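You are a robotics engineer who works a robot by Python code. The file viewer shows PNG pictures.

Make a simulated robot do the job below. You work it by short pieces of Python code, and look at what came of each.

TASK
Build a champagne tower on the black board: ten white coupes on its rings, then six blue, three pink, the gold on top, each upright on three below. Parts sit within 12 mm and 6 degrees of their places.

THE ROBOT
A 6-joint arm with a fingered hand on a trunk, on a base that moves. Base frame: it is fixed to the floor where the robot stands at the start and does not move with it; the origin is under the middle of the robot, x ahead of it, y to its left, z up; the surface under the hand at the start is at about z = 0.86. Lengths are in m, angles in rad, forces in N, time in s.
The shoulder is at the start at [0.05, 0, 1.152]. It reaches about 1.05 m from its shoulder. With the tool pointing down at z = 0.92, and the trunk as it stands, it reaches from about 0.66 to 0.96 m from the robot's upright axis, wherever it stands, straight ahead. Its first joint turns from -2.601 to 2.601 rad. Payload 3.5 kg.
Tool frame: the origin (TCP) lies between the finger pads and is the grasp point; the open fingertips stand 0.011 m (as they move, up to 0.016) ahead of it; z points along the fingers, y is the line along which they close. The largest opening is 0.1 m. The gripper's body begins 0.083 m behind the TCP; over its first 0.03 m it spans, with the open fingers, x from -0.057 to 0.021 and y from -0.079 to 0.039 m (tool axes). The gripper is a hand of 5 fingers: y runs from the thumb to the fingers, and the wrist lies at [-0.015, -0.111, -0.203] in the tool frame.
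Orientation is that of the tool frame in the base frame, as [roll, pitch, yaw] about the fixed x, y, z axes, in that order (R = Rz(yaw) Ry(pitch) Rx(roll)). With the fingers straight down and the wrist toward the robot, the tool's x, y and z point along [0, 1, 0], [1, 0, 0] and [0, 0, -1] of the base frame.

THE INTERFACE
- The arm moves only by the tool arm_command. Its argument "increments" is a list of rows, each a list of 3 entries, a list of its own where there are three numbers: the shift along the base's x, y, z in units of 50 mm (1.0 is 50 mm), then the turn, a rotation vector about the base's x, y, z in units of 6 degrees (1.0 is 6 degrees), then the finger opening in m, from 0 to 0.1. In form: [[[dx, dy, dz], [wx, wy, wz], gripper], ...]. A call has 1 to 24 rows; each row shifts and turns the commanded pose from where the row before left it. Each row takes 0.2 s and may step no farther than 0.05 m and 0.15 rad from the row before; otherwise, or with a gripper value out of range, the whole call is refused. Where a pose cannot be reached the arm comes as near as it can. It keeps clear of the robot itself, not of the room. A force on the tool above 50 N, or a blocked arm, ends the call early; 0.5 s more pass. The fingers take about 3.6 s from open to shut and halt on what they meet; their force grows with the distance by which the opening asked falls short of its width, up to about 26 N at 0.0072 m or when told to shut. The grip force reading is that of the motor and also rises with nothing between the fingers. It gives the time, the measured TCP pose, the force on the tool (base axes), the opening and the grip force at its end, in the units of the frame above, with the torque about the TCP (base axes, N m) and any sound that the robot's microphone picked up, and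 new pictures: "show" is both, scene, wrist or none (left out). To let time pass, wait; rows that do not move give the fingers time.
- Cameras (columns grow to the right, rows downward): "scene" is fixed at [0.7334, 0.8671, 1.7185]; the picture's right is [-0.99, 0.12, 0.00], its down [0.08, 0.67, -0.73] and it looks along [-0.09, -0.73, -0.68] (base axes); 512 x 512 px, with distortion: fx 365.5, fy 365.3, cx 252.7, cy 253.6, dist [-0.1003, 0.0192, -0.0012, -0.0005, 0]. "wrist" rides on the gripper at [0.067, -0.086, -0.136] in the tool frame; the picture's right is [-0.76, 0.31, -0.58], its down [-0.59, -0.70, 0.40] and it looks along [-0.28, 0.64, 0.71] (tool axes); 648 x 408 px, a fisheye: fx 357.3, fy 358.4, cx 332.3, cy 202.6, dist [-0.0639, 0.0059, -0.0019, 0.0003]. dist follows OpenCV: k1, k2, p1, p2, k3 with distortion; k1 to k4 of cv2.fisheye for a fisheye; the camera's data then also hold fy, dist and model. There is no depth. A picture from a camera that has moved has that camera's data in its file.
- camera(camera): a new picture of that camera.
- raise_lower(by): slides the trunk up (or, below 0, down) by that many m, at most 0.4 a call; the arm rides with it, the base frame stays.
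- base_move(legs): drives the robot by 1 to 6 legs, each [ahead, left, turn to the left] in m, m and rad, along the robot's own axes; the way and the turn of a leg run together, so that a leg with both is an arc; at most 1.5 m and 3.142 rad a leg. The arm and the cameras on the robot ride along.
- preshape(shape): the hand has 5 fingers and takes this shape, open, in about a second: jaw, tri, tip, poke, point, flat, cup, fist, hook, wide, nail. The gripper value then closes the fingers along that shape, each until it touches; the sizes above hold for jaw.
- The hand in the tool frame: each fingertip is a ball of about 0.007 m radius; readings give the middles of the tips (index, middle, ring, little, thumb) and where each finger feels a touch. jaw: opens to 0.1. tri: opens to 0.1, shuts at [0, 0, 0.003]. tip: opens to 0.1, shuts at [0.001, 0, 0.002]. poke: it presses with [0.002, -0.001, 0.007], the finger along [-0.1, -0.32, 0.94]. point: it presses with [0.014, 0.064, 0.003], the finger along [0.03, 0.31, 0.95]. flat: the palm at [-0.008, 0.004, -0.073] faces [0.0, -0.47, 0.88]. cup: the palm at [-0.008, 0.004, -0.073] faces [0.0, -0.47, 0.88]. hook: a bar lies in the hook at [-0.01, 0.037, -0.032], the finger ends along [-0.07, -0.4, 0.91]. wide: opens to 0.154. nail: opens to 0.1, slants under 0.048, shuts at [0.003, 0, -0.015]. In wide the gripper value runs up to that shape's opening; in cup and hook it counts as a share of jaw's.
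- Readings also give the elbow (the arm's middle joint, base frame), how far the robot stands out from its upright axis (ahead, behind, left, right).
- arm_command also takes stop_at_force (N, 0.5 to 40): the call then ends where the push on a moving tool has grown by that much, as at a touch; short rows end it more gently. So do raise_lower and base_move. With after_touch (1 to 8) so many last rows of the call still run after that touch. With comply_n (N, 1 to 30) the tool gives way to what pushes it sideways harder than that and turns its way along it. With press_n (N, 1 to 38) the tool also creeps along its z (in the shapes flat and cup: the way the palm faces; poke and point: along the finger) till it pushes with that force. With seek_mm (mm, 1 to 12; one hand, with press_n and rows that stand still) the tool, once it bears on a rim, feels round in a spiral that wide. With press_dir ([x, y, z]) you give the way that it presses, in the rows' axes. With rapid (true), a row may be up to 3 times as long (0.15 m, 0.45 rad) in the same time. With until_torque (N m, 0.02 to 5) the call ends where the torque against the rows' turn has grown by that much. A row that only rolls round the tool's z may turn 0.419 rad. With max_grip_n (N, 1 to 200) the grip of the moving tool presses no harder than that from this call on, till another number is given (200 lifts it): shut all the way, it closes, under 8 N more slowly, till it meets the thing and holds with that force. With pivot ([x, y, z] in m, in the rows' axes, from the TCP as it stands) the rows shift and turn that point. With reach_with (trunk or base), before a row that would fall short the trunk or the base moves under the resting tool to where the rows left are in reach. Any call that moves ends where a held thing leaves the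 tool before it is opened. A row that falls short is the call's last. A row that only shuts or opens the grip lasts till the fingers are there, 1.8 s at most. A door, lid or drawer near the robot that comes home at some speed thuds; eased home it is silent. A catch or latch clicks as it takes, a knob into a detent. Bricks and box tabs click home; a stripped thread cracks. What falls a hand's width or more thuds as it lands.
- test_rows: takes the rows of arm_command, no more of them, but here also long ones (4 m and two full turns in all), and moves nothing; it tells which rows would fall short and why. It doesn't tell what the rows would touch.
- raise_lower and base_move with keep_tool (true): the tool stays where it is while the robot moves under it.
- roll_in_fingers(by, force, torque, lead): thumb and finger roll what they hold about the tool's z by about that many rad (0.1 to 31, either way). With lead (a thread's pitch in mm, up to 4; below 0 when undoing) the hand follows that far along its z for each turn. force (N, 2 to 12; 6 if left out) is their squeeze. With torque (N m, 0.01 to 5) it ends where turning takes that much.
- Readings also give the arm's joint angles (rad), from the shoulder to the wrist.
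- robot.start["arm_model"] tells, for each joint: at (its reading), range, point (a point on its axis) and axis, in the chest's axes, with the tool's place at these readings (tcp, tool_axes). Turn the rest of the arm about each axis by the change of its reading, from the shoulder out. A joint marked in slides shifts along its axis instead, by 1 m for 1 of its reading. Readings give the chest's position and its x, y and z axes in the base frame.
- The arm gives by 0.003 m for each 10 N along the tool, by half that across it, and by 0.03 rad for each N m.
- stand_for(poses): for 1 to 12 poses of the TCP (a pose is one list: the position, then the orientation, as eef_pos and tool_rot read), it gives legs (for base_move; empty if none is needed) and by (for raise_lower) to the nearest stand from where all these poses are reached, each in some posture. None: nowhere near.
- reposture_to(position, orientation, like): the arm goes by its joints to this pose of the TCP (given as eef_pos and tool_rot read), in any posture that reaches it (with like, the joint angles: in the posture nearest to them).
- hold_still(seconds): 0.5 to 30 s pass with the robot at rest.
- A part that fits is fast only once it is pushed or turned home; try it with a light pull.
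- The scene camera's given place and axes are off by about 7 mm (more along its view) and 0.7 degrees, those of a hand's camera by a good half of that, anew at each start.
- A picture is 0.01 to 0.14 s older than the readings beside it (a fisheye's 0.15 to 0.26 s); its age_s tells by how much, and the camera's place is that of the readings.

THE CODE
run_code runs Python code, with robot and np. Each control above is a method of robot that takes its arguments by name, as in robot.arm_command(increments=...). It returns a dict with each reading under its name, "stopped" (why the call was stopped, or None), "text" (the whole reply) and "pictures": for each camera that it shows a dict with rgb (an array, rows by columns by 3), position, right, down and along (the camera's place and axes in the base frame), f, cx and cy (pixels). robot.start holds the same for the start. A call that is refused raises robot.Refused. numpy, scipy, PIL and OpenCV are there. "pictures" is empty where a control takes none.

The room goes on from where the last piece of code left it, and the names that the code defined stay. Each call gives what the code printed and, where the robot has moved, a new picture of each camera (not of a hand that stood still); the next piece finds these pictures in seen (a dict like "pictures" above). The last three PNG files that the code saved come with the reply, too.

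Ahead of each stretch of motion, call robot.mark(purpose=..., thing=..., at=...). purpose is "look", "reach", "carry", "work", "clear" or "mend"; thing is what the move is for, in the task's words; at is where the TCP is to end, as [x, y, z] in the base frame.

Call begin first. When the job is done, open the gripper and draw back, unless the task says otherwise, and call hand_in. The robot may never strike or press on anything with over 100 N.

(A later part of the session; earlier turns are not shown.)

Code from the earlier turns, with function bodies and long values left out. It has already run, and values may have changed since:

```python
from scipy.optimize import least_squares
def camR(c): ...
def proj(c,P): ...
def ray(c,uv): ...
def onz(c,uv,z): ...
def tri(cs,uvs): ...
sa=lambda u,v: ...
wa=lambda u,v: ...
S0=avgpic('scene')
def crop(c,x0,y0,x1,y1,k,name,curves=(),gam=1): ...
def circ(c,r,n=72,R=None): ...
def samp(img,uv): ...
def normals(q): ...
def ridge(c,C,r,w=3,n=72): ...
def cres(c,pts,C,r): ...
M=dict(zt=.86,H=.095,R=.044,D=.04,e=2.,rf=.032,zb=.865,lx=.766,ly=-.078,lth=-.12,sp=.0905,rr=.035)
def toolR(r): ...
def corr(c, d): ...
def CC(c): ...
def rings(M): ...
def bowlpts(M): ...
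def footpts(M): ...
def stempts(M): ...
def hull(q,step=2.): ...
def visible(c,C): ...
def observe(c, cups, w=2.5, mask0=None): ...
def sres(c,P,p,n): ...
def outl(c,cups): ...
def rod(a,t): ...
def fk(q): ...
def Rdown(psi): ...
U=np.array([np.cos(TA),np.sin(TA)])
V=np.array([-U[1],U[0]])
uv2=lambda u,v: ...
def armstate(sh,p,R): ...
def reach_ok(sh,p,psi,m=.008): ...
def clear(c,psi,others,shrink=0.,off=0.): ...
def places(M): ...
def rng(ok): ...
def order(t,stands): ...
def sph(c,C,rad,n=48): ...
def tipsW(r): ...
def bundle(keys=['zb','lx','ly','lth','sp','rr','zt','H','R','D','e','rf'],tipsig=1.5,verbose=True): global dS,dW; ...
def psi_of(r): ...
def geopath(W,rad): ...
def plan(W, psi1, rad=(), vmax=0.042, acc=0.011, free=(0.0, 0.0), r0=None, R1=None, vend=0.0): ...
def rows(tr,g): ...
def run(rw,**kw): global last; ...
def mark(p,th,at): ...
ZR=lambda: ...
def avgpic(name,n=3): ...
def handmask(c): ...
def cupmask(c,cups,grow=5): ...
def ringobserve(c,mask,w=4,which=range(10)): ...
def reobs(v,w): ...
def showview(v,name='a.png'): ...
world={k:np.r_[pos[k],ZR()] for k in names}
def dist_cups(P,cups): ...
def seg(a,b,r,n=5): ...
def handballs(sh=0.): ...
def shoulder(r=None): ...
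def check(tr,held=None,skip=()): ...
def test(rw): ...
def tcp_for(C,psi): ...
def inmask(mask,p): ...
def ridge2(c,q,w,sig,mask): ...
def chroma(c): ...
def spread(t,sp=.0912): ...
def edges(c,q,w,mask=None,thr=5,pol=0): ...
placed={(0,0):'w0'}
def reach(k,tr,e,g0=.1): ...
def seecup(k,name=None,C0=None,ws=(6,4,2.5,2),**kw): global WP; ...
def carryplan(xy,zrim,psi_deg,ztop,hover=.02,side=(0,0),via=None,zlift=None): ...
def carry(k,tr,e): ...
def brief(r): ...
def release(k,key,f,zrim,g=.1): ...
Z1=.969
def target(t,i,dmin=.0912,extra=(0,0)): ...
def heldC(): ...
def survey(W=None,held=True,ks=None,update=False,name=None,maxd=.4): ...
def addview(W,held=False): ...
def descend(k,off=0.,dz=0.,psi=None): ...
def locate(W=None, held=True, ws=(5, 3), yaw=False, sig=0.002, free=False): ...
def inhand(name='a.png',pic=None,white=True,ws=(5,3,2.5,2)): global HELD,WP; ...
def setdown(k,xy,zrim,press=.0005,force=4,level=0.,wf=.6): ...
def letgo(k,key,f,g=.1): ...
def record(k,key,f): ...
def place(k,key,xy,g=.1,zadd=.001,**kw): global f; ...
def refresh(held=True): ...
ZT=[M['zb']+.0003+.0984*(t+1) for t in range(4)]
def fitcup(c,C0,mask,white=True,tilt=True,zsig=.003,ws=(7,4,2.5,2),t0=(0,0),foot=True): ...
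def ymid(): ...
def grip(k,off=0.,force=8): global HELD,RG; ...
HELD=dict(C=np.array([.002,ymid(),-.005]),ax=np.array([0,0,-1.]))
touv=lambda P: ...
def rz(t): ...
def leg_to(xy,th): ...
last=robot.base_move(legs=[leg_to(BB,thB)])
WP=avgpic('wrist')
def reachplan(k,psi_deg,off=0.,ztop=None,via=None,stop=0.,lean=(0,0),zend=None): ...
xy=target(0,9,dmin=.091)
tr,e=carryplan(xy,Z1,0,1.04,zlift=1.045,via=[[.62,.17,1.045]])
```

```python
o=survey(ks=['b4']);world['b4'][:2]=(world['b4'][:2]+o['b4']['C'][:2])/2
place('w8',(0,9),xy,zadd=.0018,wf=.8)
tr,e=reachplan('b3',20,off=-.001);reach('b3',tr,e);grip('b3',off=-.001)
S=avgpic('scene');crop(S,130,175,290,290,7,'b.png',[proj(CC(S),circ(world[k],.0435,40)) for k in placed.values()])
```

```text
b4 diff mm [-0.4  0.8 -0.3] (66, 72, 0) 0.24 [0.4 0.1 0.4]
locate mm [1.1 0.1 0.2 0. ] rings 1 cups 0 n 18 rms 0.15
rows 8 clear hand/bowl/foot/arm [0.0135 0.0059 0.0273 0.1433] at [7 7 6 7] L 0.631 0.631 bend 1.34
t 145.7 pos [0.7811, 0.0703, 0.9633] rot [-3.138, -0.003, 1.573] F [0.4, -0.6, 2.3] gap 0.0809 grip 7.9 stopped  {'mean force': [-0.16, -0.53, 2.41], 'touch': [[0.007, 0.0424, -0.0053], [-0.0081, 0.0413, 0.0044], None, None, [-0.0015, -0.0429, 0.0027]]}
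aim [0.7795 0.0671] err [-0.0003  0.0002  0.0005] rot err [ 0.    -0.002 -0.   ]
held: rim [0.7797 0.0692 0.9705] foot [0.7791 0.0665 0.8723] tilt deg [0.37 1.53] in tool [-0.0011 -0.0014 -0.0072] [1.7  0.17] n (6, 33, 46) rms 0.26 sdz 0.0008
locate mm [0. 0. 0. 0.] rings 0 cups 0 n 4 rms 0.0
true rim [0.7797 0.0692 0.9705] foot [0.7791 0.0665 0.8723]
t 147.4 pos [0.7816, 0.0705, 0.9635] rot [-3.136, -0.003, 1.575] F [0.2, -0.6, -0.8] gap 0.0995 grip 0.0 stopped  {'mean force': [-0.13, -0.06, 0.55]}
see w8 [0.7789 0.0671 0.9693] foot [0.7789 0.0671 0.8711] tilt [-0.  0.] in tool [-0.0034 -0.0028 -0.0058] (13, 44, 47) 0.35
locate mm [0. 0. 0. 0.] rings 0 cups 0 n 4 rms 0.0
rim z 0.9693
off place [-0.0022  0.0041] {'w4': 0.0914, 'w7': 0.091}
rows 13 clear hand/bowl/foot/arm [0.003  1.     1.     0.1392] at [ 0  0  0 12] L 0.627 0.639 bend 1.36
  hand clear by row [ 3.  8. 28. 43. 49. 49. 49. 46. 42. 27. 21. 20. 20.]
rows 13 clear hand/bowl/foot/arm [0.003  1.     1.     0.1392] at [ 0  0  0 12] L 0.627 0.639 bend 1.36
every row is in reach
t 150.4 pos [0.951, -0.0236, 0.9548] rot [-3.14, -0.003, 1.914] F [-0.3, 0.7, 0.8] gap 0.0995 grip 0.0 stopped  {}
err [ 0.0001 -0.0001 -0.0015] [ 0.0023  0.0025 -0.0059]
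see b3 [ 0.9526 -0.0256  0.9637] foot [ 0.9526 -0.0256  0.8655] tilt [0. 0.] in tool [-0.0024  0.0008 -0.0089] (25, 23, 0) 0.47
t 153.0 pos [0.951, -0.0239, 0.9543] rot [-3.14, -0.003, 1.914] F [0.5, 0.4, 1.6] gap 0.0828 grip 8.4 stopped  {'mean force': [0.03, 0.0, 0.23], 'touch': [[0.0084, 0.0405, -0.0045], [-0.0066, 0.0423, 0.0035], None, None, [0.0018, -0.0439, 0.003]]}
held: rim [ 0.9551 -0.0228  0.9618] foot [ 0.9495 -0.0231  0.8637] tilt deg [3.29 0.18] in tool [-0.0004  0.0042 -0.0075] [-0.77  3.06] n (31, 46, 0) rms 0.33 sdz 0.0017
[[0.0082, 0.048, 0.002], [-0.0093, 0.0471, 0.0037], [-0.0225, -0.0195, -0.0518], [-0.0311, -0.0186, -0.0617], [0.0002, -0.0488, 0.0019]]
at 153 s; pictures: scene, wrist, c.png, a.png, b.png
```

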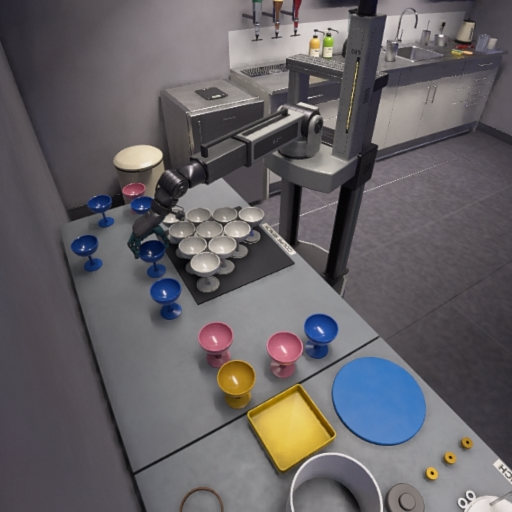

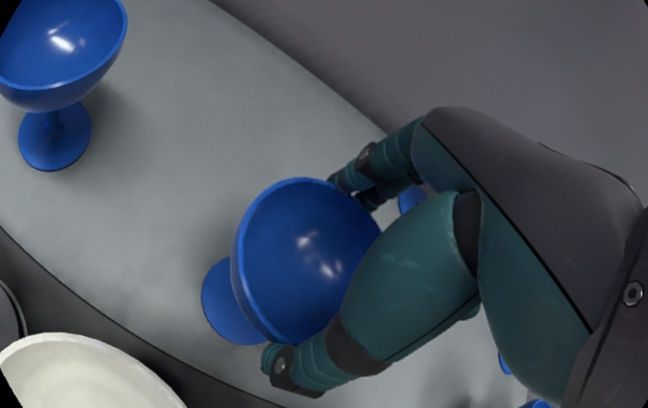

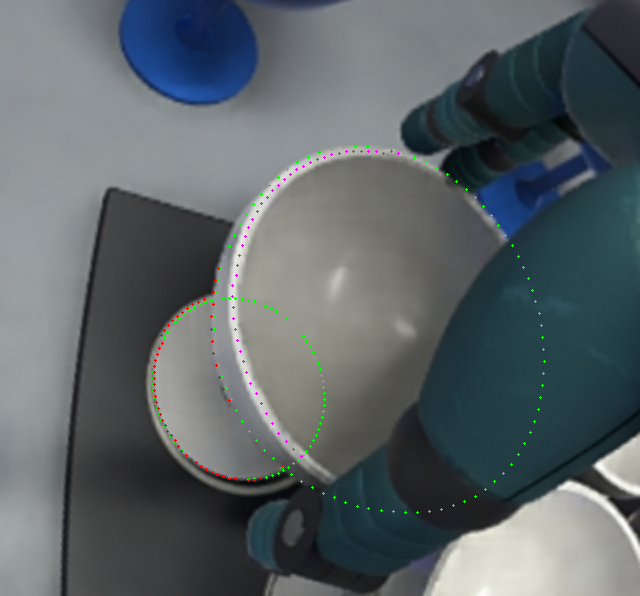

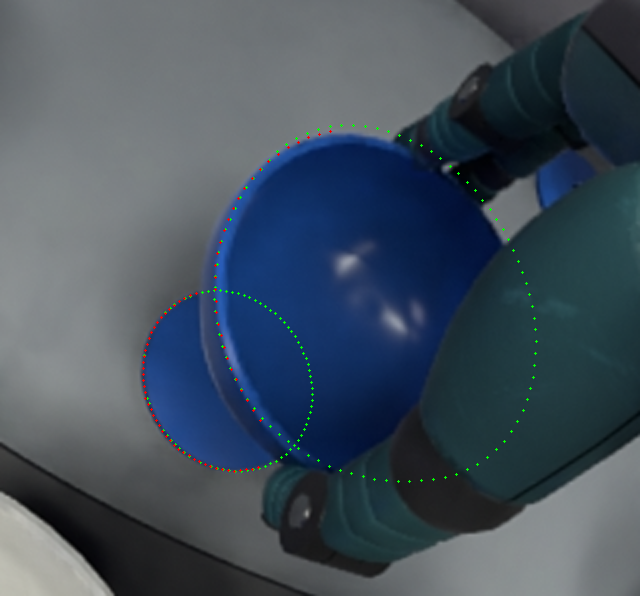

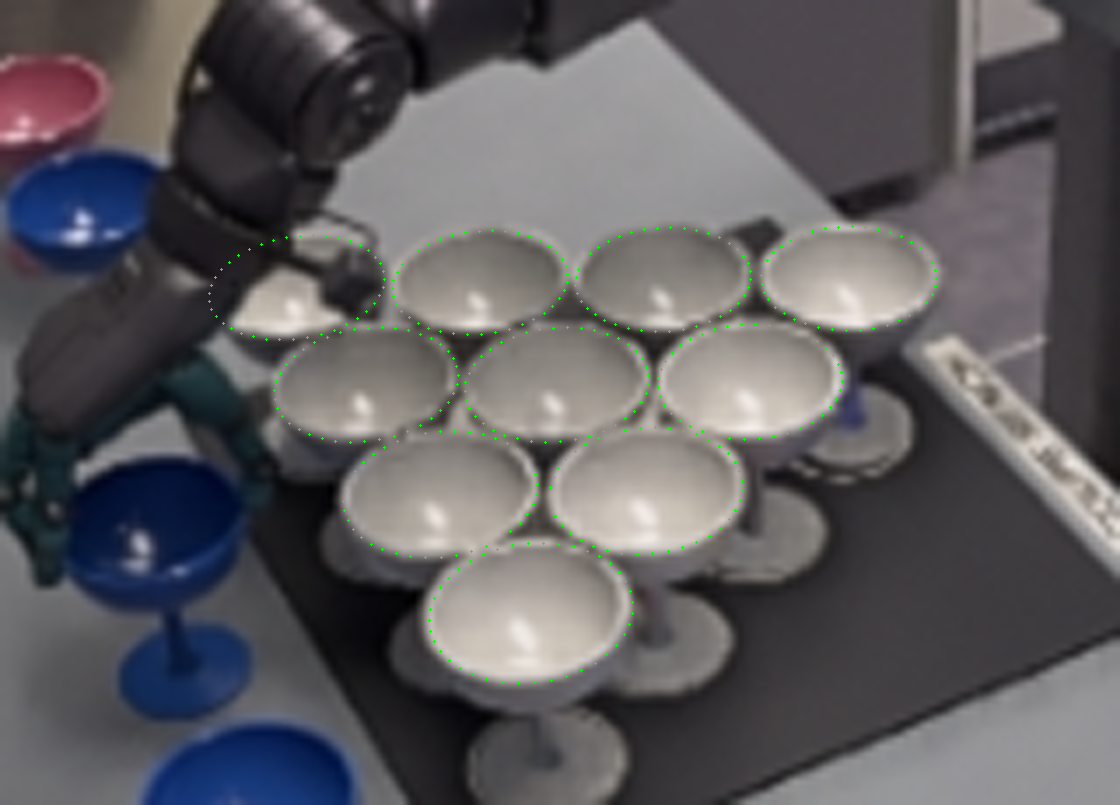

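```python
FW=dict(b=np.array([-.8,0,1.]),p=np.array([1.,-.7,0]),g=np.array([1.,0,-.8]))
def feat(c,col):
    if col=='w':return c
    o=dict(c);g=c['rgb'].astype(float)@FW[col]*1.6;o['rgb']=np.repeat(g[...,None],3,-1);return o
def inhand(name='a.png',pic=None,white=True,ws=(5,3,2.5,2)):
    global HELD,WP
    WP=W=pic or avgpic('wrist');Rt=toolR(last);p=np.array(last['eef_pos']);a=Rt@HELD['ax'];c=CC(W);C=p+Rt@HELD['C']
    occ=[D for D in world.values() if .06<np.linalg.norm((D-C)[:2])<.13 and D[2]>C[2]-.06 and np.linalg.norm((D-c['position'])[:2])<.1]
    f=fitcup(feat(c,CUR[0]),C,handmask(W)|cupmask(c,occ,3),True,t0=(-a[1],a[0]),ws=ws,zsig=.0015)
    HELD=dict(C=Rt.T@(f['C']-p),ax=Rt.T@f['ax'])
    print('held: rim',f['C'],'foot',f['foot'],'tilt deg',np.degrees(f['ax'][:2]).round(2),'in tool',HELD['C'],'ymid',round(ymid(),4),np.degrees(HELD['ax'][:2]).round(2),'n',f['n'],'rms',round(f['rms'],2),'sdz',f['sd'][2].round(4))
    if name: crop(W,130,110,450,408,2,name,f['cur'])
    return f
CUR='b3';HELD=dict(C=np.array([-.001,ymid(),-.007]),ax=np.array([0,0,-1.]));f=inhand(pic=WP)
crop(feat(WP,'b'),130,110,450,408,3,'b.png',f['cur'][2:])
```

```text
held: rim [ 0.95   -0.0235  0.9615] foot [ 0.9503 -0.0233  0.8633] tilt deg [-0.15 -0.15] in tool [ 0.0007 -0.0008 -0.0072] ymid -0.0006 [ 0.09 -0.28] n (17, 44, 49) rms 0.24 sdz 0.0005
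at 153 s; pictures: a.png, b.png
```

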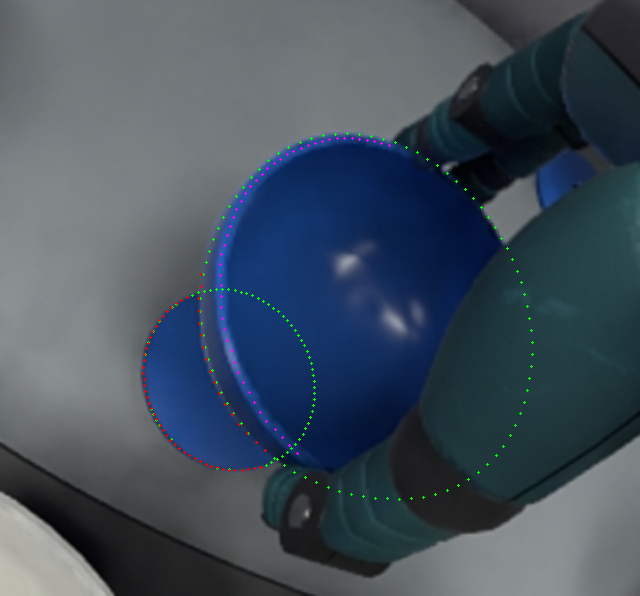

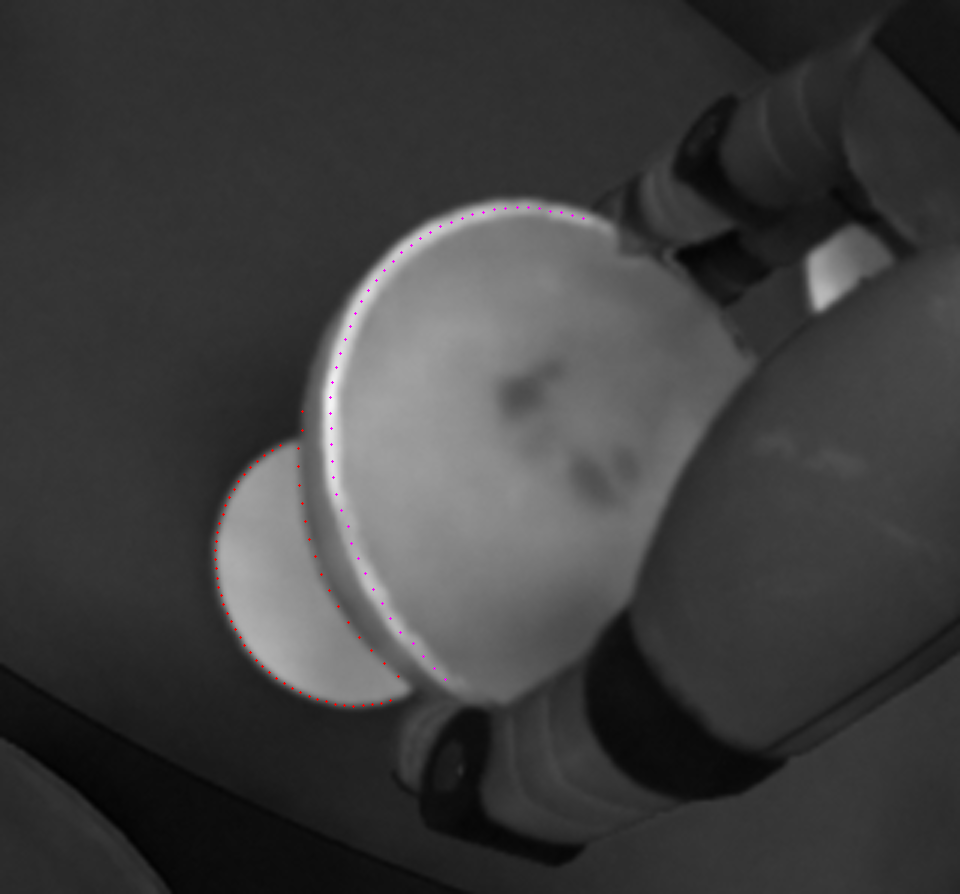

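```python
def seecup(k,name=None,C0=None,ws=(6,4,2.5,2),**kw):
    global WP,CUR
    CUR=k;WP=W=avgpic('wrist');f=fitcup(feat(CC(W),k[0]),world[k] if C0 is None else C0,handmask(W),True,ws=ws,**kw)
    f['tool']=toolR(last).T@(f['C']-last['eef_pos'])
    print('see',k,f['C'],'foot',f['foot'],'tilt',np.degrees(f['ax'][:2]).round(2),'in tool',f['tool'],f['n'],round(f['rms'],2))
    if name:crop(W,130,110,450,408,2,name,f['cur'])
    return f
def survey(W=None,held=True,ks=None,name=None,maxd=.4):
    W=W or WP;c=CC(W);hm=handmask(W);cur=[];out={}
    for k,C in world.items():
        if ks is not None and k not in ks: continue
        d=np.linalg.norm(C-c['position'])
        if not visible(c,C) or d>maxd: continue
        u=proj(c,C)[0]
        if not(0<u[0]<400 and 0<u[1]<408) or inmask(hm,u[None])[0]:continue
        occ=[D for j,D in world.items() if j!=k and (D[2]>C[2]+.05 or (D[2]>C[2]-.05 and np.linalg.norm(D-c['position'])<d))]+([heldC()] if held else [])
        f=fitcup(feat(c,k[0]),C,hm|cupmask(c,occ,4),True,tilt=False,ws=(3,2.5,2),foot=k not in placed.values())
        if sum(f['n'])<20: continue
        print(' ',k,'diff mm',((f['C']-C)*1000).round(1),f['n'],round(f['rms'],2),(f['sd'][:3]*1000).round(1));cur+=f['cur'];out[k]=f
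    if name: crop(W,0,0,480,408,2,name,cur)
    return out
def locate(W=None,held=True,ws=(4,2.5),yaw=False,sig=.002,free=False):
    W=W or WP;c0=CC(W);hm=handmask(W);x=np.zeros(4);p0=np.array(last['eef_pos'])
    if held: hm=hm|cupmask(c0,[heldC()],7)
    def cam(x):
        c=dict(c0);Rz=rod([0,0,1],x[3]);c['position']=p0+Rz@(c0['position']-p0)+x[:3]
        for a in('right','down','along'):c[a]=Rz@c0[a]
        return c
    RM=circ([0,0,-.0003],.0426,120)
    for w in ws:
        c=cam(x);ro=ringobserve(c,hm|cupmask(c,world.values(),5),max(w,4));obs=[];m=hm.copy()
        for k,C in sorted(world.items(),key=lambda t:np.linalg.norm(t[1]-c['position'])-5*t[1][2]):
            d=np.linalg.norm(C-c['position'])
            if not visible(c,C) or d>.5: continue
            if k in placed.values() or free:
                p,n=ridge2(feat(c,k[0]),proj(c,C+RM),w,max(.8,.32/d),m)
                if len(p)>8:obs.append((C+RM,p,n))
            m=m|cupmask(c,[C],3)
        def res(x):
            c=cam(x);e=np.concatenate([[]]+[cres(c,p,[*rings(M)[i],M['zb']],M['rr']) for i,p in ro.items()]+[sres(c,*o) for o in obs])
            return np.r_[e/(1+(e/(.25*w))**2)**.4,x/[sig,sig,.002,.01 if yaw else .0005]]
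        o=least_squares(res,x,x_scale=.001,max_nfev=10);x=o.x
    print('locate mm',(x*1000).round(1),'rings',len(ro),'cups',len(obs),'n',len(o.fun),'rms',np.std(o.fun).round(2))
    return x[:3]
SUP={1:[(0,1,4),(1,2,5),(2,3,6),(4,5,7),(5,6,8),(7,8,9)],2:[(0,1,3),(1,2,4),(3,4,5)],3:[(0,1,2)]}
def target(t,i,dmin=.091,extra=(0,0)):
    nom=np.mean([world[placed[t-1,j]][:2] for j in SUP[t][i]],0)+extra;nb=[C[:2] for C in world.values() if abs(C[2]-ZT[t])<.03 and np.linalg.norm(C[:2]-nom)<.1]
    o=least_squares(lambda x:np.r_[x-nom,[5*min(0,np.linalg.norm(x-c)-dmin) for c in nb]]*1000,nom)
    print('target',o.x,'off centroid',o.x-nom+extra,'off place',o.x-places(M)[t][i]);return o.x
for i in range(6):target(1,i)
zg=last['eef_pos'][2]
xy=target(1,4);tr,e=carryplan(xy,ZT[1]+.001,0,1.115);f=carry('b3',tr,e);refresh()
```

```text
target [ 0.8456 -0.1529] off centroid [0. 0.] off place [0.0006 0.0009]
target [ 0.7549 -0.1428] off centroid [0. 0.] off place [-0.0008  0.0001]
target [ 0.6639 -0.1326] off centroid [0. 0.] off place [-0.0028 -0.0006]
target [ 0.8103 -0.0682] off centroid [0. 0.] off place [0.0005 0.0029]
target [ 0.7192 -0.0576] off centroid [0. 0.] off place [-0.0015  0.0026]
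target [0.7736 0.015 ] off centroid [0. 0.] off place [-0.0011  0.0034]
target [ 0.7192 -0.0576] off centroid [0. 0.] off place [-0.0015  0.0026]
rows 15 clear hand/bowl/foot/arm [0.0202 0.0373 0.0212 0.139 ] at [ 0  0 14  0] L 0.507 0.648 bend 1.53
every row is in reach
t 156.5 pos [0.7197, -0.0575, 1.0806] rot [3.14, 0.002, 1.576] F [0.1, -0.4, 0.2] gap 0.0828 grip 8.3 stopped  {'touch': [[0.0082, 0.0416, -0.0037], [-0.007, 0.0417, 0.004], None, None, [0.0008, -0.0443, 0.0033]]}
err [-0.0003  0.0008  0.0006] [-0.002  -0.0016  0.0052]
[[0.0089, 0.0479, 0.0019], [-0.0093, 0.0471, 0.0037], [-0.023, -0.0182, -0.0549], [-0.0323, -0.0166, -0.0629], [0.0002, -0.0488, 0.0019]]
held: rim [ 0.7177 -0.0576  1.0857] foot [ 0.7186 -0.0583  0.9875] tilt deg [-0.52  0.38] in tool [-0.0001 -0.002  -0.0051] ymid -0.0007 [ 0.26 -0.43] n (18, 43, 48) rms 0.32 sdz 0.0008
locate mm [ 0.8  0.1 -0.9  0. ] rings 0 cups 4 n 310 rms 0.45
  w6 diff mm [-0.8 -0.7  0.1] (0, 0, 30) 0.21 [0.4 0.5 2.8]
  w7 diff mm [-0.8  0.4  0.2] (0, 0, 87) 0.17 [0.3 0.2 0.7]
  w8 diff mm [ 1.1 -0.8 -0. ] (8, 0, 119) 0.17 [0.3 0.2 0.5]
at 157 s; pictures: scene, wrist, b.png
```

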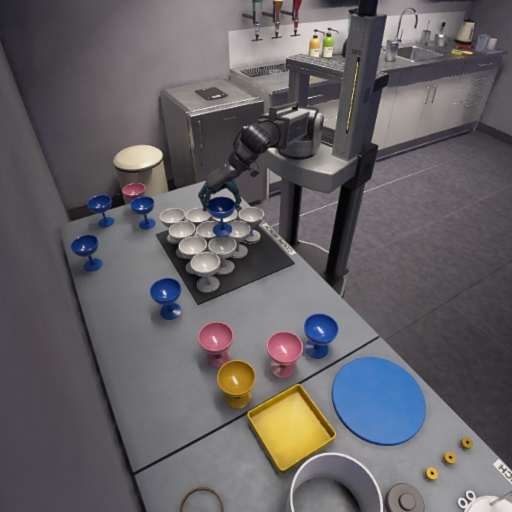

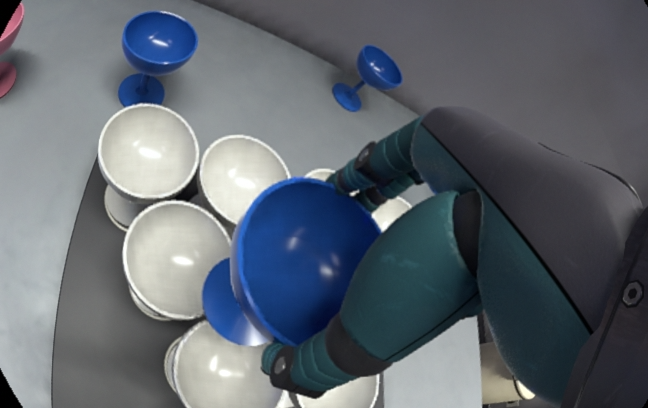

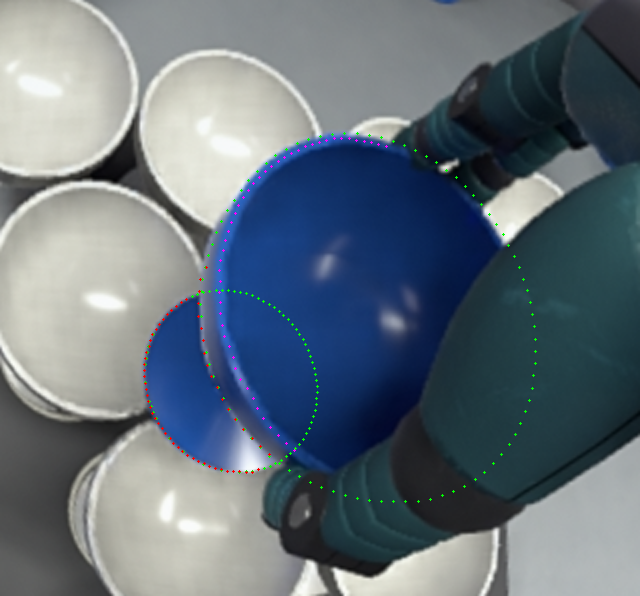

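```python
def lower(k,key,xy,zadd=.0008,force=2.5,**kw):
    global f
    z=ZT[key[0]];d=locate();assert np.linalg.norm((toolR(last)@HELD['ax'])[:2])<.035 or kw.get('level')
    f=setdown(k,xy-d[:2],z+zadd-d[2]*.5,force=force,**kw);d=locate();print('true rim',f['C']+d,'foot',f['foot']+d,'tcp rise',last['eef_pos'][2]-zg)
    return (last['stopped'] is not None or last['mean force'][2]>.3) and f['C'][2]+d[2]<z+.004 and np.linalg.norm(f['foot'][:2]+d[:2]-xy)<.004
xy=target(1,4);ok=lower('b3',(1,4),xy);print(ok);o=survey()
```

```text
target [ 0.7192 -0.0575] off centroid [0. 0.] off place [-0.0015  0.0027]
locate mm [ 0.8  0.2 -0.6 -0. ] rings 0 cups 4 n 311 rms 0.26
rows 7 clear hand/bowl/foot/arm [0.0817 0.056  0.0008 0.2157] at [6 6 6 6] L 0.503 0.507 bend 1.5
t 158.5 pos [0.7204, -0.0582, 1.0648] rot [-3.141, 0.002, 1.576] F [0.3, -0.6, -0.2] gap 0.0828 grip 8.2 stopped stopped in row 7: the force on the tool changed by as much as was aske {'touch': [[0.0076, 0.0407, -0.0052], [-0.0066, 0.0418, 0.0038], None, None, [0.0014, -0.0434, 0.0032]]}
aim [ 0.7185 -0.0577] err [ 0.0005 -0.001   0.0031] rot err [-0.      0.0022 -0.    ]
held: rim [ 0.7197 -0.0584  1.069 ] foot [ 0.7201 -0.0587  0.9708] tilt deg [-0.22  0.15] in tool [-0.0002 -0.0007 -0.0042] ymid -0.0007 [ 0.04 -0.25] n (19, 45, 48) rms 0.27 sdz 0.0007
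locate mm [-0.2  0.8 -1.4  0. ] rings 0 cups 5 n 323 rms 0.29
true rim [ 0.7195 -0.0576  1.0676] foot [ 0.7199 -0.0579  0.9694] tcp rise 0.11049999999999993
True
  b4 diff mm [ 3.2  1.5 -2.8] (33, 30, 95) 0.3 [0.8 0.5 0.8]
  w6 diff mm [ 0.6 -1.2  0.2] (0, 0, 27) 0.25 [0.5 0.5 2.9]
  w4 diff mm [ 0.6 -0.3  1.2] (6, 0, 80) 0.2 [0.8 0.2 0.9]
  w7 diff mm [ 0.1 -0.5  1.3] (0, 0, 83) 0.15 [0.2 0.2 0.6]
  w8 diff mm [ 0.4 -1.   1.1] (12, 0, 120) 0.18 [0.3 0.2 0.5]
at 158 s; pictures: scene, wrist, b.png
```

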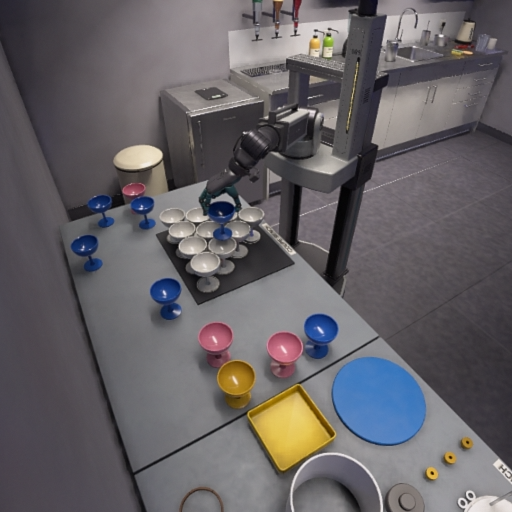

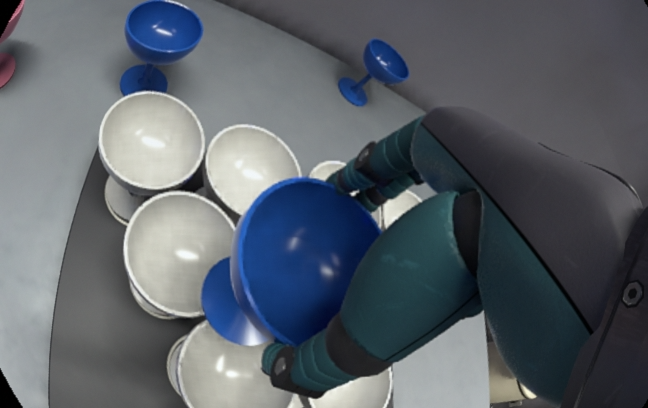

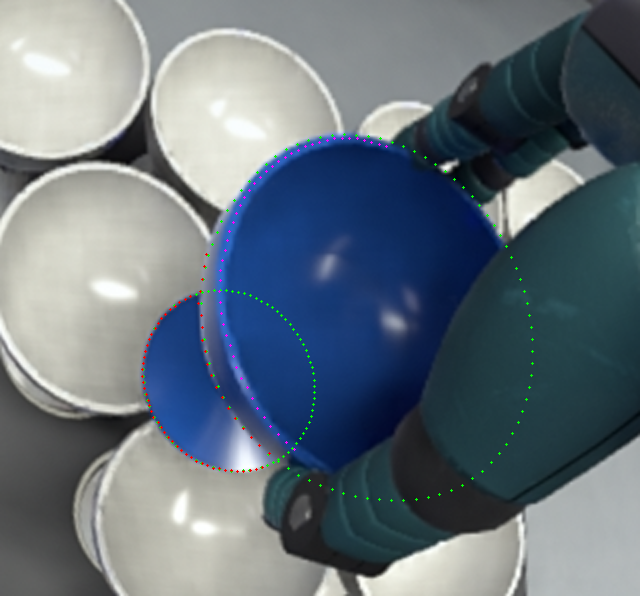

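```python
letgo('b3',(1,4),f);o=survey(held=False)
tr,e=reachplan('b1',18,off=-.001,ztop=1.115,zend=1.04,stop=.035);reach('b1',tr,e);f=seecup('b1','a.png',tilt=False)
```

```text
t 160.0 pos [0.7205, -0.0581, 1.0648] rot [3.14, 0.002, 1.576] F [0.8, -0.9, 0.9] gap 0.1001 grip 0.0 stopped  {'mean force': [-0.05, 0.04, -0.32]}
see b3 [ 0.7202 -0.0582  1.0682] foot [ 0.7202 -0.0582  0.97  ] tilt [-0.  0.] in tool [-0.0001 -0.0003 -0.0034] (19, 46, 50) 0.29
locate mm [ 0.1  0.7 -1.4 -0. ] rings 0 cups 5 n 316 rms 0.29
rim z 1.0668
off place [-0.0003  0.0028] {}
  b4 diff mm [ 3.1  1.7 -3. ] (33, 31, 95) 0.3 [0.8 0.5 0.8]
  w6 diff mm [ 0.4 -1.3  0.1] (0, 0, 26) 0.27 [0.6 0.5 2.9]
  w4 diff mm [ 0.6 -0.2  0.9] (6, 0, 79) 0.21 [0.8 0.2 0.9]
  w7 diff mm [-0.3 -0.5  1.6] (0, 0, 81) 0.17 [0.3 0.2 0.7]
  w8 diff mm [ 0.  -0.9  1. ] (10, 0, 120) 0.18 [0.3 0.2 0.5]
  b3 diff mm [-0.2 -0.7  2. ] (19, 0, 50) 0.31 [0.4 0.1 0.8]
rows 19 clear hand/bowl/foot/arm [0.0044 1.     1.     0.1645] at [0 0 0 0] L 0.503 0.702 bend 1.53
  hand clear by row [  5.  13.  26.  31.  27.  31.  62. 101. 101.  95.  92.  90.  84.  78.  78.  64.  50.  41.  38.]
rows 19 clear hand/bowl/foot/arm [0.0044 1.     1.     0.1645] at [0 0 0 0] L 0.503 0.702 bend 1.53
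every row is in reach
t 164.8 pos [1.1671, -0.3213, 0.9902] rot [-3.14, 0.003, 1.879] F [-0.6, -0.4, 0.4] gap 0.1001 grip 0.1 stopped  {}
err [-0.0013  0.0013 -0.0011] [-0.0033  0.0006 -0.006 ]
see b1 [ 1.1705 -0.3234  0.9611] foot [ 1.1705 -0.3234  0.8629] tilt [-0.  0.] in tool [-0.0029  0.0026  0.0291] (14, 41, 70) 0.26
at 165 s; pictures: scene, wrist, c.png, a.png
```

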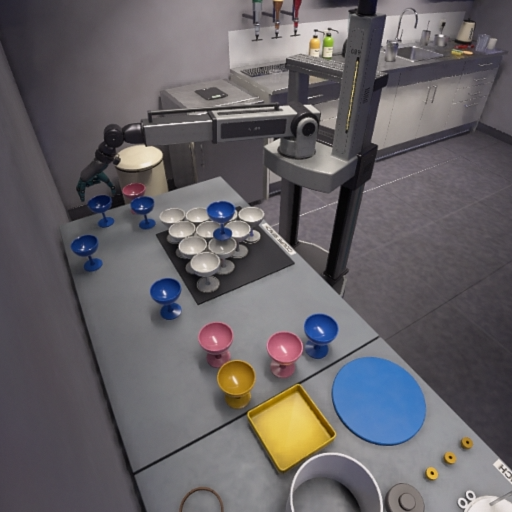

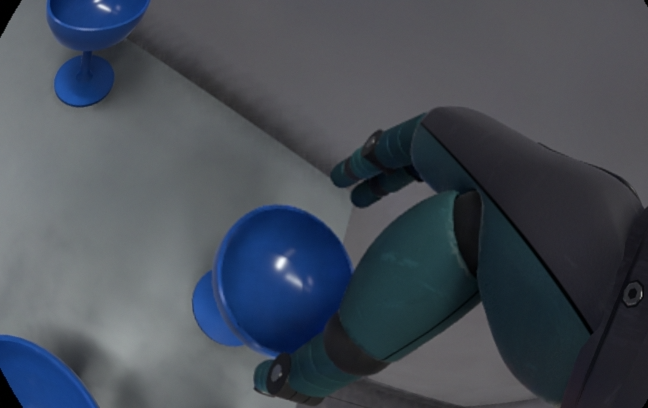

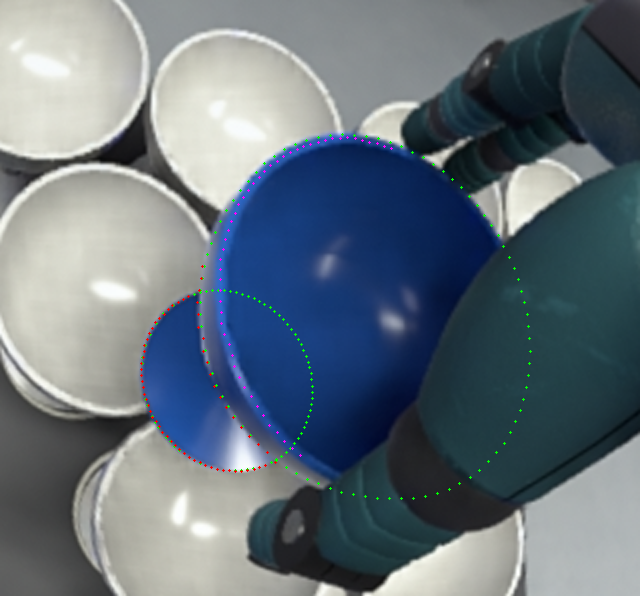

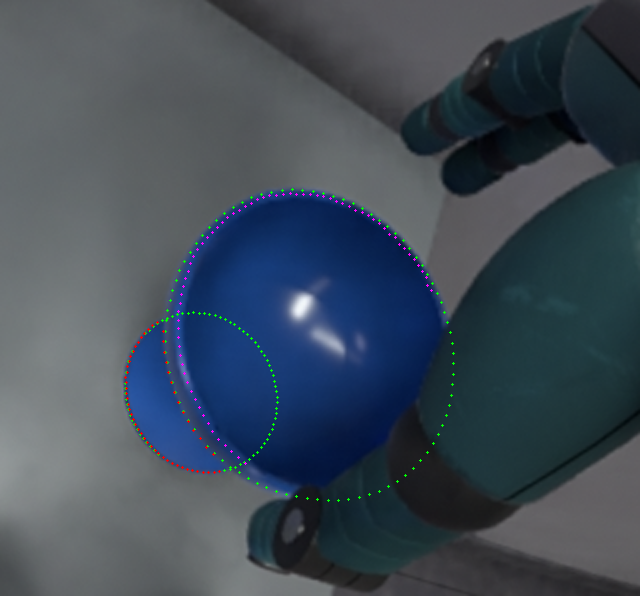

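```python
world['b1'][:2]=f['C'][:2]*.7+world['b1'][:2]*.3
ZT=[ZT[0]+.099*t for t in range(4)];world['b3'][2]=ZT[1]
descend('b1',off=-.001,dz=.0005);grip('b1',off=-.001);zg=last['eef_pos'][2]
xy=target(1,3);tr,e=carryplan(xy,ZT[1]+.001,50,1.12);f=carry('b1',tr,e);refresh()
```

```text
rows 6 clear hand/bowl/foot/arm [0.0042 1.     1.     0.1479] at [4 0 0 5] L 0.701 0.702 bend 0.99
t 166.3 pos [1.1708, -0.3242, 0.9557] rot [3.141, -0.007, 1.88] F [0.6, -0.1, 0.2] gap 0.1001 grip 0.1 stopped  {}
err [ 0.0013 -0.0016 -0.0011]
see b1 [ 1.1687 -0.324   0.9595] foot [ 1.1687 -0.324   0.8613] tilt [-0.  0.] in tool [ 0.0008 -0.0019 -0.0038] (19, 46, 52) 0.27
t 168.0 pos [1.1708, -0.3241, 0.9557] rot [3.141, -0.007, 1.88] F [-0.3, -0.3, -0.3] gap 0.0769 grip 8.2 stopped  {'mean force': [-0.02, 0.13, 0.05], 'touch': [[0.0076, 0.0416, -0.0044], [-0.0072, 0.0442, 0.0041], None, None, [0.001, -0.0438, 0.0028]]}
held: rim [ 1.1687 -0.3231  0.9608] foot [ 1.1686 -0.3234  0.8625] tilt deg [0.07 0.15] in tool [ 0.0016 -0.0017 -0.005 ] ymid -0.0001 [0.52 0.15] n (18, 44, 50) rms 0.26 sdz 0.0006
[[0.0092, 0.0478, 0.0019], [-0.0096, 0.0478, 0.0044], [-0.023, -0.0185, -0.0472], [-0.0317, -0.0169, -0.0559], [0.0002, -0.048, 0.0031]]
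target [ 0.8107 -0.0682] off centroid [ 0.0004 -0.    ] off place [0.0009 0.0029]
rows 20 clear hand/bowl/foot/arm [0.0278 0.0087 0.0218 0.1483] at [19 19 19  0] L 0.525 0.712 bend 1.26
every row is in reach
t 173.0 pos [0.8115, -0.0671, 1.0848] rot [-3.142, 0.005, 2.448] F [-0.8, -0.8, -1.4] gap 0.0841 grip 8.1 stopped  {'touch': [[0.0082, 0.0419, -0.0036], [-0.0076, 0.0438, 0.0042], None, None, [0.0, -0.0428, 0.0028]]}
err [-0.0015  0.0009  0.002 ] [-0.0029 -0.0041  0.0045]
[[0.0092, 0.0478, 0.0019], [-0.0074, 0.0476, 0.0043], [-0.0227, -0.0189, -0.0549], [-0.032, -0.0163, -0.0634], [-0.0004, -0.0488, 0.0036]]
held: rim [ 0.813  -0.0684  1.0884] foot [ 0.8142 -0.0698  0.9902] tilt deg [-0.68  0.79] in tool [-0.002  -0.0001 -0.0036] ymid -0.0005 [0.75 0.19] n (18, 26, 49) rms 0.27 sdz 0.0006
locate mm [-0.4  1.8 -1.1  0. ] rings 0 cups 5 n 334 rms 0.34
  w5 diff mm [ 0.4 -2.9  0.4] (0, 0, 44) 0.26 [0.6 0.5 2.5]
  w6 diff mm [ 0.2 -2.3  0.7] (0, 0, 52) 0.09 [0.3 0.2 1. ]
  w4 diff mm [ 0.7 -1.3  0.1] (0, 0, 27) 0.11 [1.3 1.4 2.9]
  b3 diff mm [ 0.3 -1.6  1.2] (0, 0, 108) 0.15 [0.1 0.1 0.2]
at 173 s; pictures: scene, wrist, a.png, b.png
```

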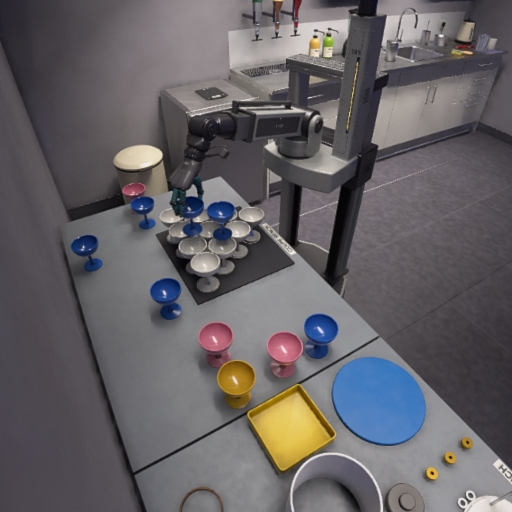

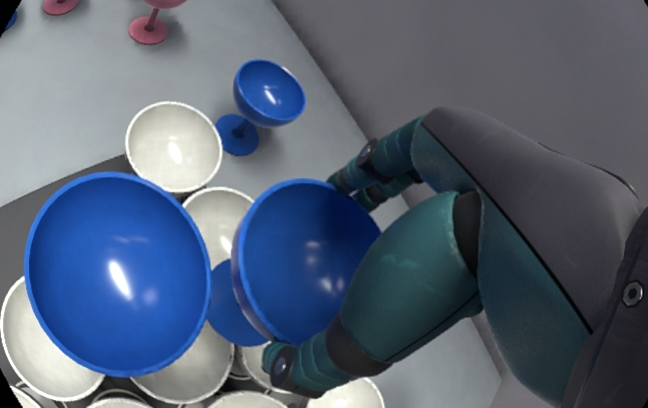

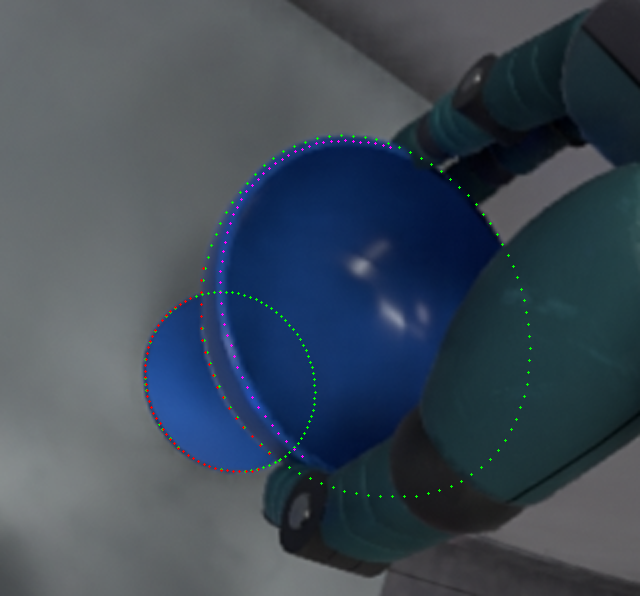

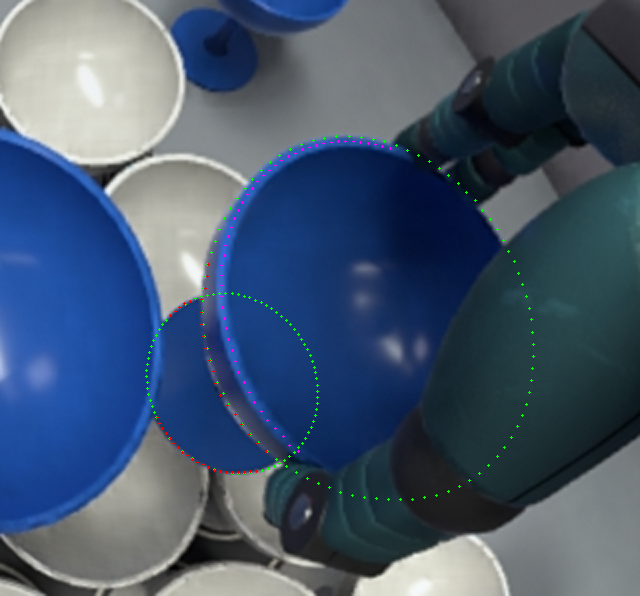

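```python
xy=target(1,3);ok=lower('b1',(1,3),xy,zadd=.001);print(ok)
if ok: letgo('b1',(1,3),f);o=survey(held=False)
print('wall at floor',[touv(onz(CC(S0),uv,z))[0] for uv,z in ((sa(76,322),0),(sa(72,285),.1))],touv(world['b2']))
crop(S0,30,160,130,260,9,'a.png',gam=.6)
```

```text
target [ 0.8107 -0.0682] off centroid [ 0.0004 -0.    ] off place [0.0009 0.0029]
locate mm [-0.4  1.9 -1.2 -0.1] rings 0 cups 5 n 335 rms 0.32
rows 7 clear hand/bowl/foot/arm [0.0228 0.0038 0.0019 0.1601] at [6 6 6 6] L 0.517 0.524 bend 1.19
t 175.2 pos [0.8096, -0.0674, 1.0648] rot [-3.142, 0.005, 2.448] F [0.3, -0.7, 1.3] gap 0.0839 grip 8.2 stopped stopped in row 9: the force on the tool changed by as much as was aske {'mean force': [0.0, -1.04, 1.86], 'touch': [[0.0076, 0.0414, -0.0035], [-0.0071, 0.0424, 0.004], None, None, [0.0014, -0.0424, 0.0033]]}
aim [ 0.8111 -0.0701] err [0.0007 0.0005 0.0005] rot err [0. 0. 0.]
held: rim [ 0.8106 -0.0671  1.0693] foot [ 0.81   -0.0676  0.9711] tilt deg [0.32 0.25] in tool [-0.0006  0.0008 -0.0045] ymid -0.0006 [-0.37  0.42] n (12, 15, 50) rms 0.24 sdz 0.0006
locate mm [ 0.1 -0.4 -2.6 -0.3] rings 0 cups 5 n 299 rms 0.28
true rim [ 0.8106 -0.0675  1.0667] foot [ 0.8101 -0.0679  0.9685] tcp rise 0.10909999999999997
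True
t 176.9 pos [0.8096, -0.0673, 1.0647] rot [-3.142, 0.005, 2.448] F [-0.5, -0.1, 1.0] gap 0.0992 grip 0.0 stopped  {'mean force': [-0.1, 0.02, 0.16]}
see b1 [ 0.8105 -0.0677  1.0696] foot [ 0.8105 -0.0677  0.9714] tilt [ 0. -0.] in tool [-0.001   0.0003 -0.0049] (18, 19, 49) 0.3
locate mm [ 0.  -0.4 -2.5 -0.3] rings 0 cups 5 n 299 rms 0.28
rim z 1.0671
off place [0.0008 0.0031] {'b3': 0.0908}
  b4 diff mm [ 2.1  4.4 -2.5] (27, 36, 119) 0.28 [0.6 0.7 0.7]
  w5 diff mm [ 0.3 -0.4  0.8] (0, 0, 36) 0.2 [0.6 0.5 2.3]
  w6 diff mm [-0.2  0.   1.8] (0, 0, 42) 0.13 [0.4 0.2 1. ]
  w4 diff mm [0.9 1.8 0.3] (0, 0, 25) 0.12 [1.4 1.6 2.9]
  w8 diff mm [0.  0.9 1.6] (0, 0, 95) 0.15 [0.2 0.5 0.6]
  b3 diff mm [-0.   0.5  2.5] (0, 0, 120) 0.18 [0.1 0.1 0.1]
  b1 diff mm [-0.1  0.3  3. ] (11, 0, 49) 0.29 [0.4 0.3 0.8]
wall at floor [array([ 1.135 , -2.2148]), array([ 1.1146, -2.1877])] [[ 1.0473 -0.5361]]
at 177 s; pictures: scene, wrist, b.png, c.png, a.png
```

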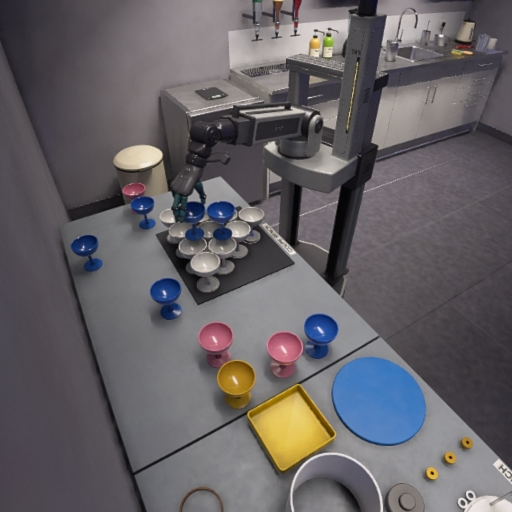

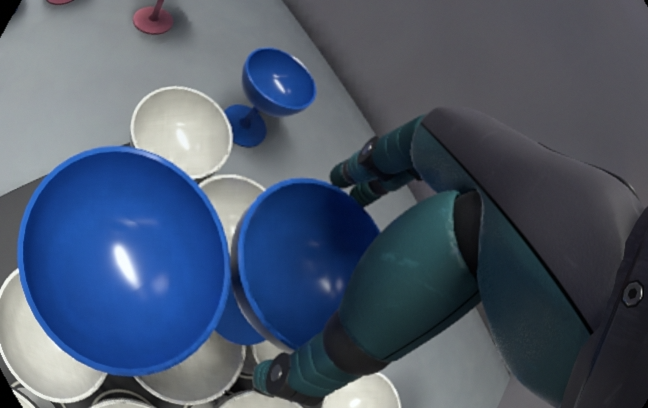

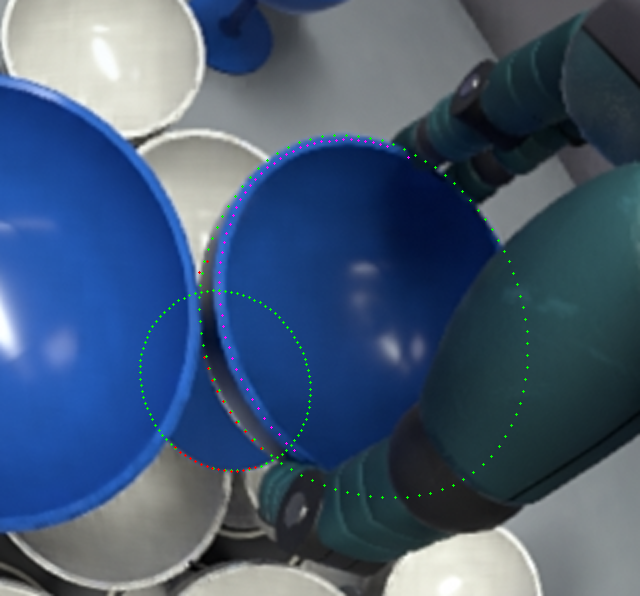

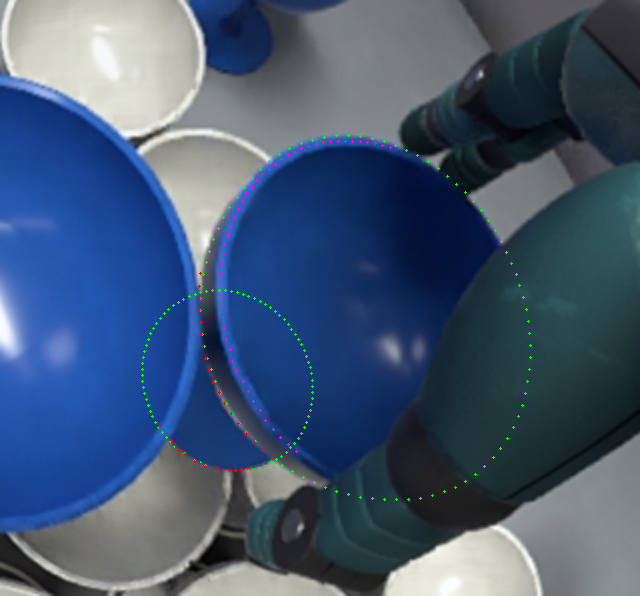

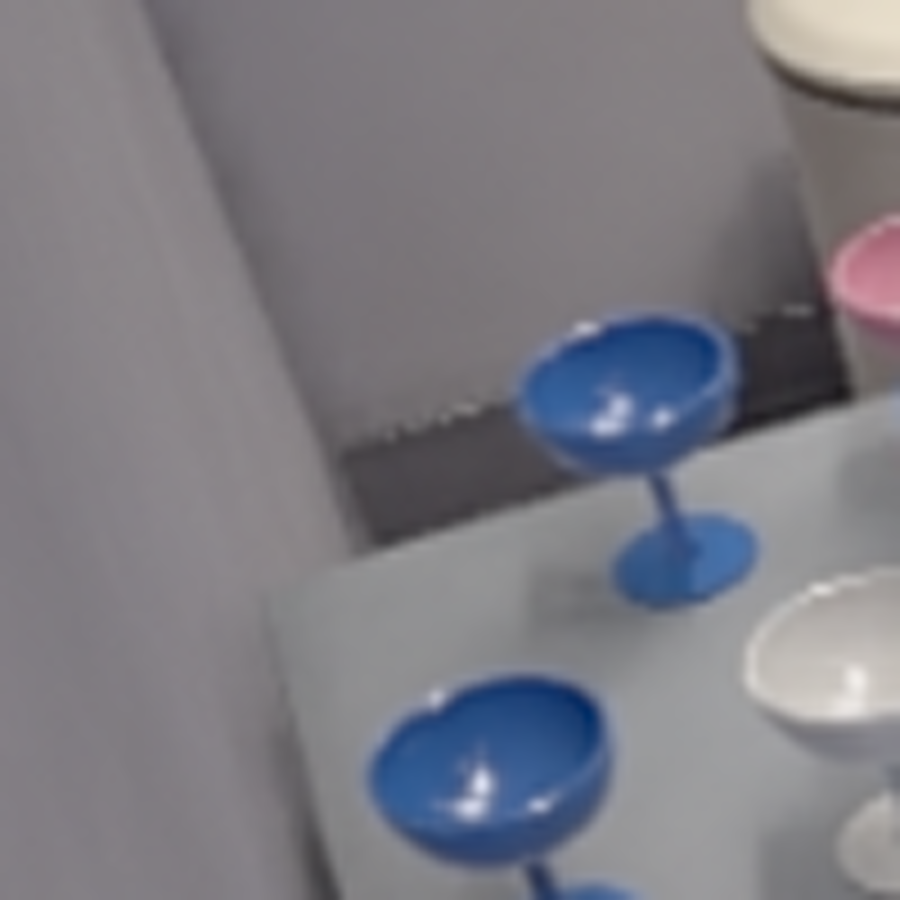

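```python
psi=np.radians(2);e=world['b2']-Rdown(psi)@np.array([-.001,.0003,-.005]);p=np.array(last['eef_pos']);h=e+np.r_[-.008*U,.035]
tr=plan([[p[0],p[1],1.115],h+np.r_[-.012*U,.03],h],psi,[(.03,.05),(.06,.025)],free=(.025,0));check(tr);print(armstate(shoulder(),e,Rdown(psi)))
reach('b2',tr,e);f=seecup('b2','a.png',tilt=False)
c=CC(WP);cur=[(proj(c,[np.r_[uv2(u,v),M['zt']] for v in np.arange(-.8,0,.005)]),col) for u,col in ((1.11,(0,255,0)),(1.12,(255,0,0)))]
crop(WP,0,0,480,408,2,'b.png',cur)
HB=handballs();print('hand u max',((e+HB[:,:3]@Rdown(psi).T)[:,:2]@U+HB[:,3]).max())
```

```text
rows 16 clear hand/bowl/foot/arm [0.0045 1.     1.     0.1116] at [ 0  0  0 15] L 0.518 0.789 bend 1.23
(np.float64(0.7957115953975539), np.float64(1.025305348937595), np.float64(0.01089565212142138))
every row is in reach
t 180.9 pos [1.1666, -0.0836, 0.989] rot [-3.138, 0.004, 1.607] F [-0.3, 0.4, 0.3] gap 0.0992 grip 0.0 stopped  {}
err [ 0.0005 -0.0012 -0.0023] [-0.0041  0.0034  0.0013]
see b2 [ 1.1746 -0.0814  0.9591] foot [ 1.1746 -0.0814  0.8609] tilt [-0.  0.] in tool [0.0021 0.0082 0.0298] (15, 41, 75) 0.28
hand u max 1.1097174796138776
at 181 s; pictures: scene, wrist, a.png, b.png
```

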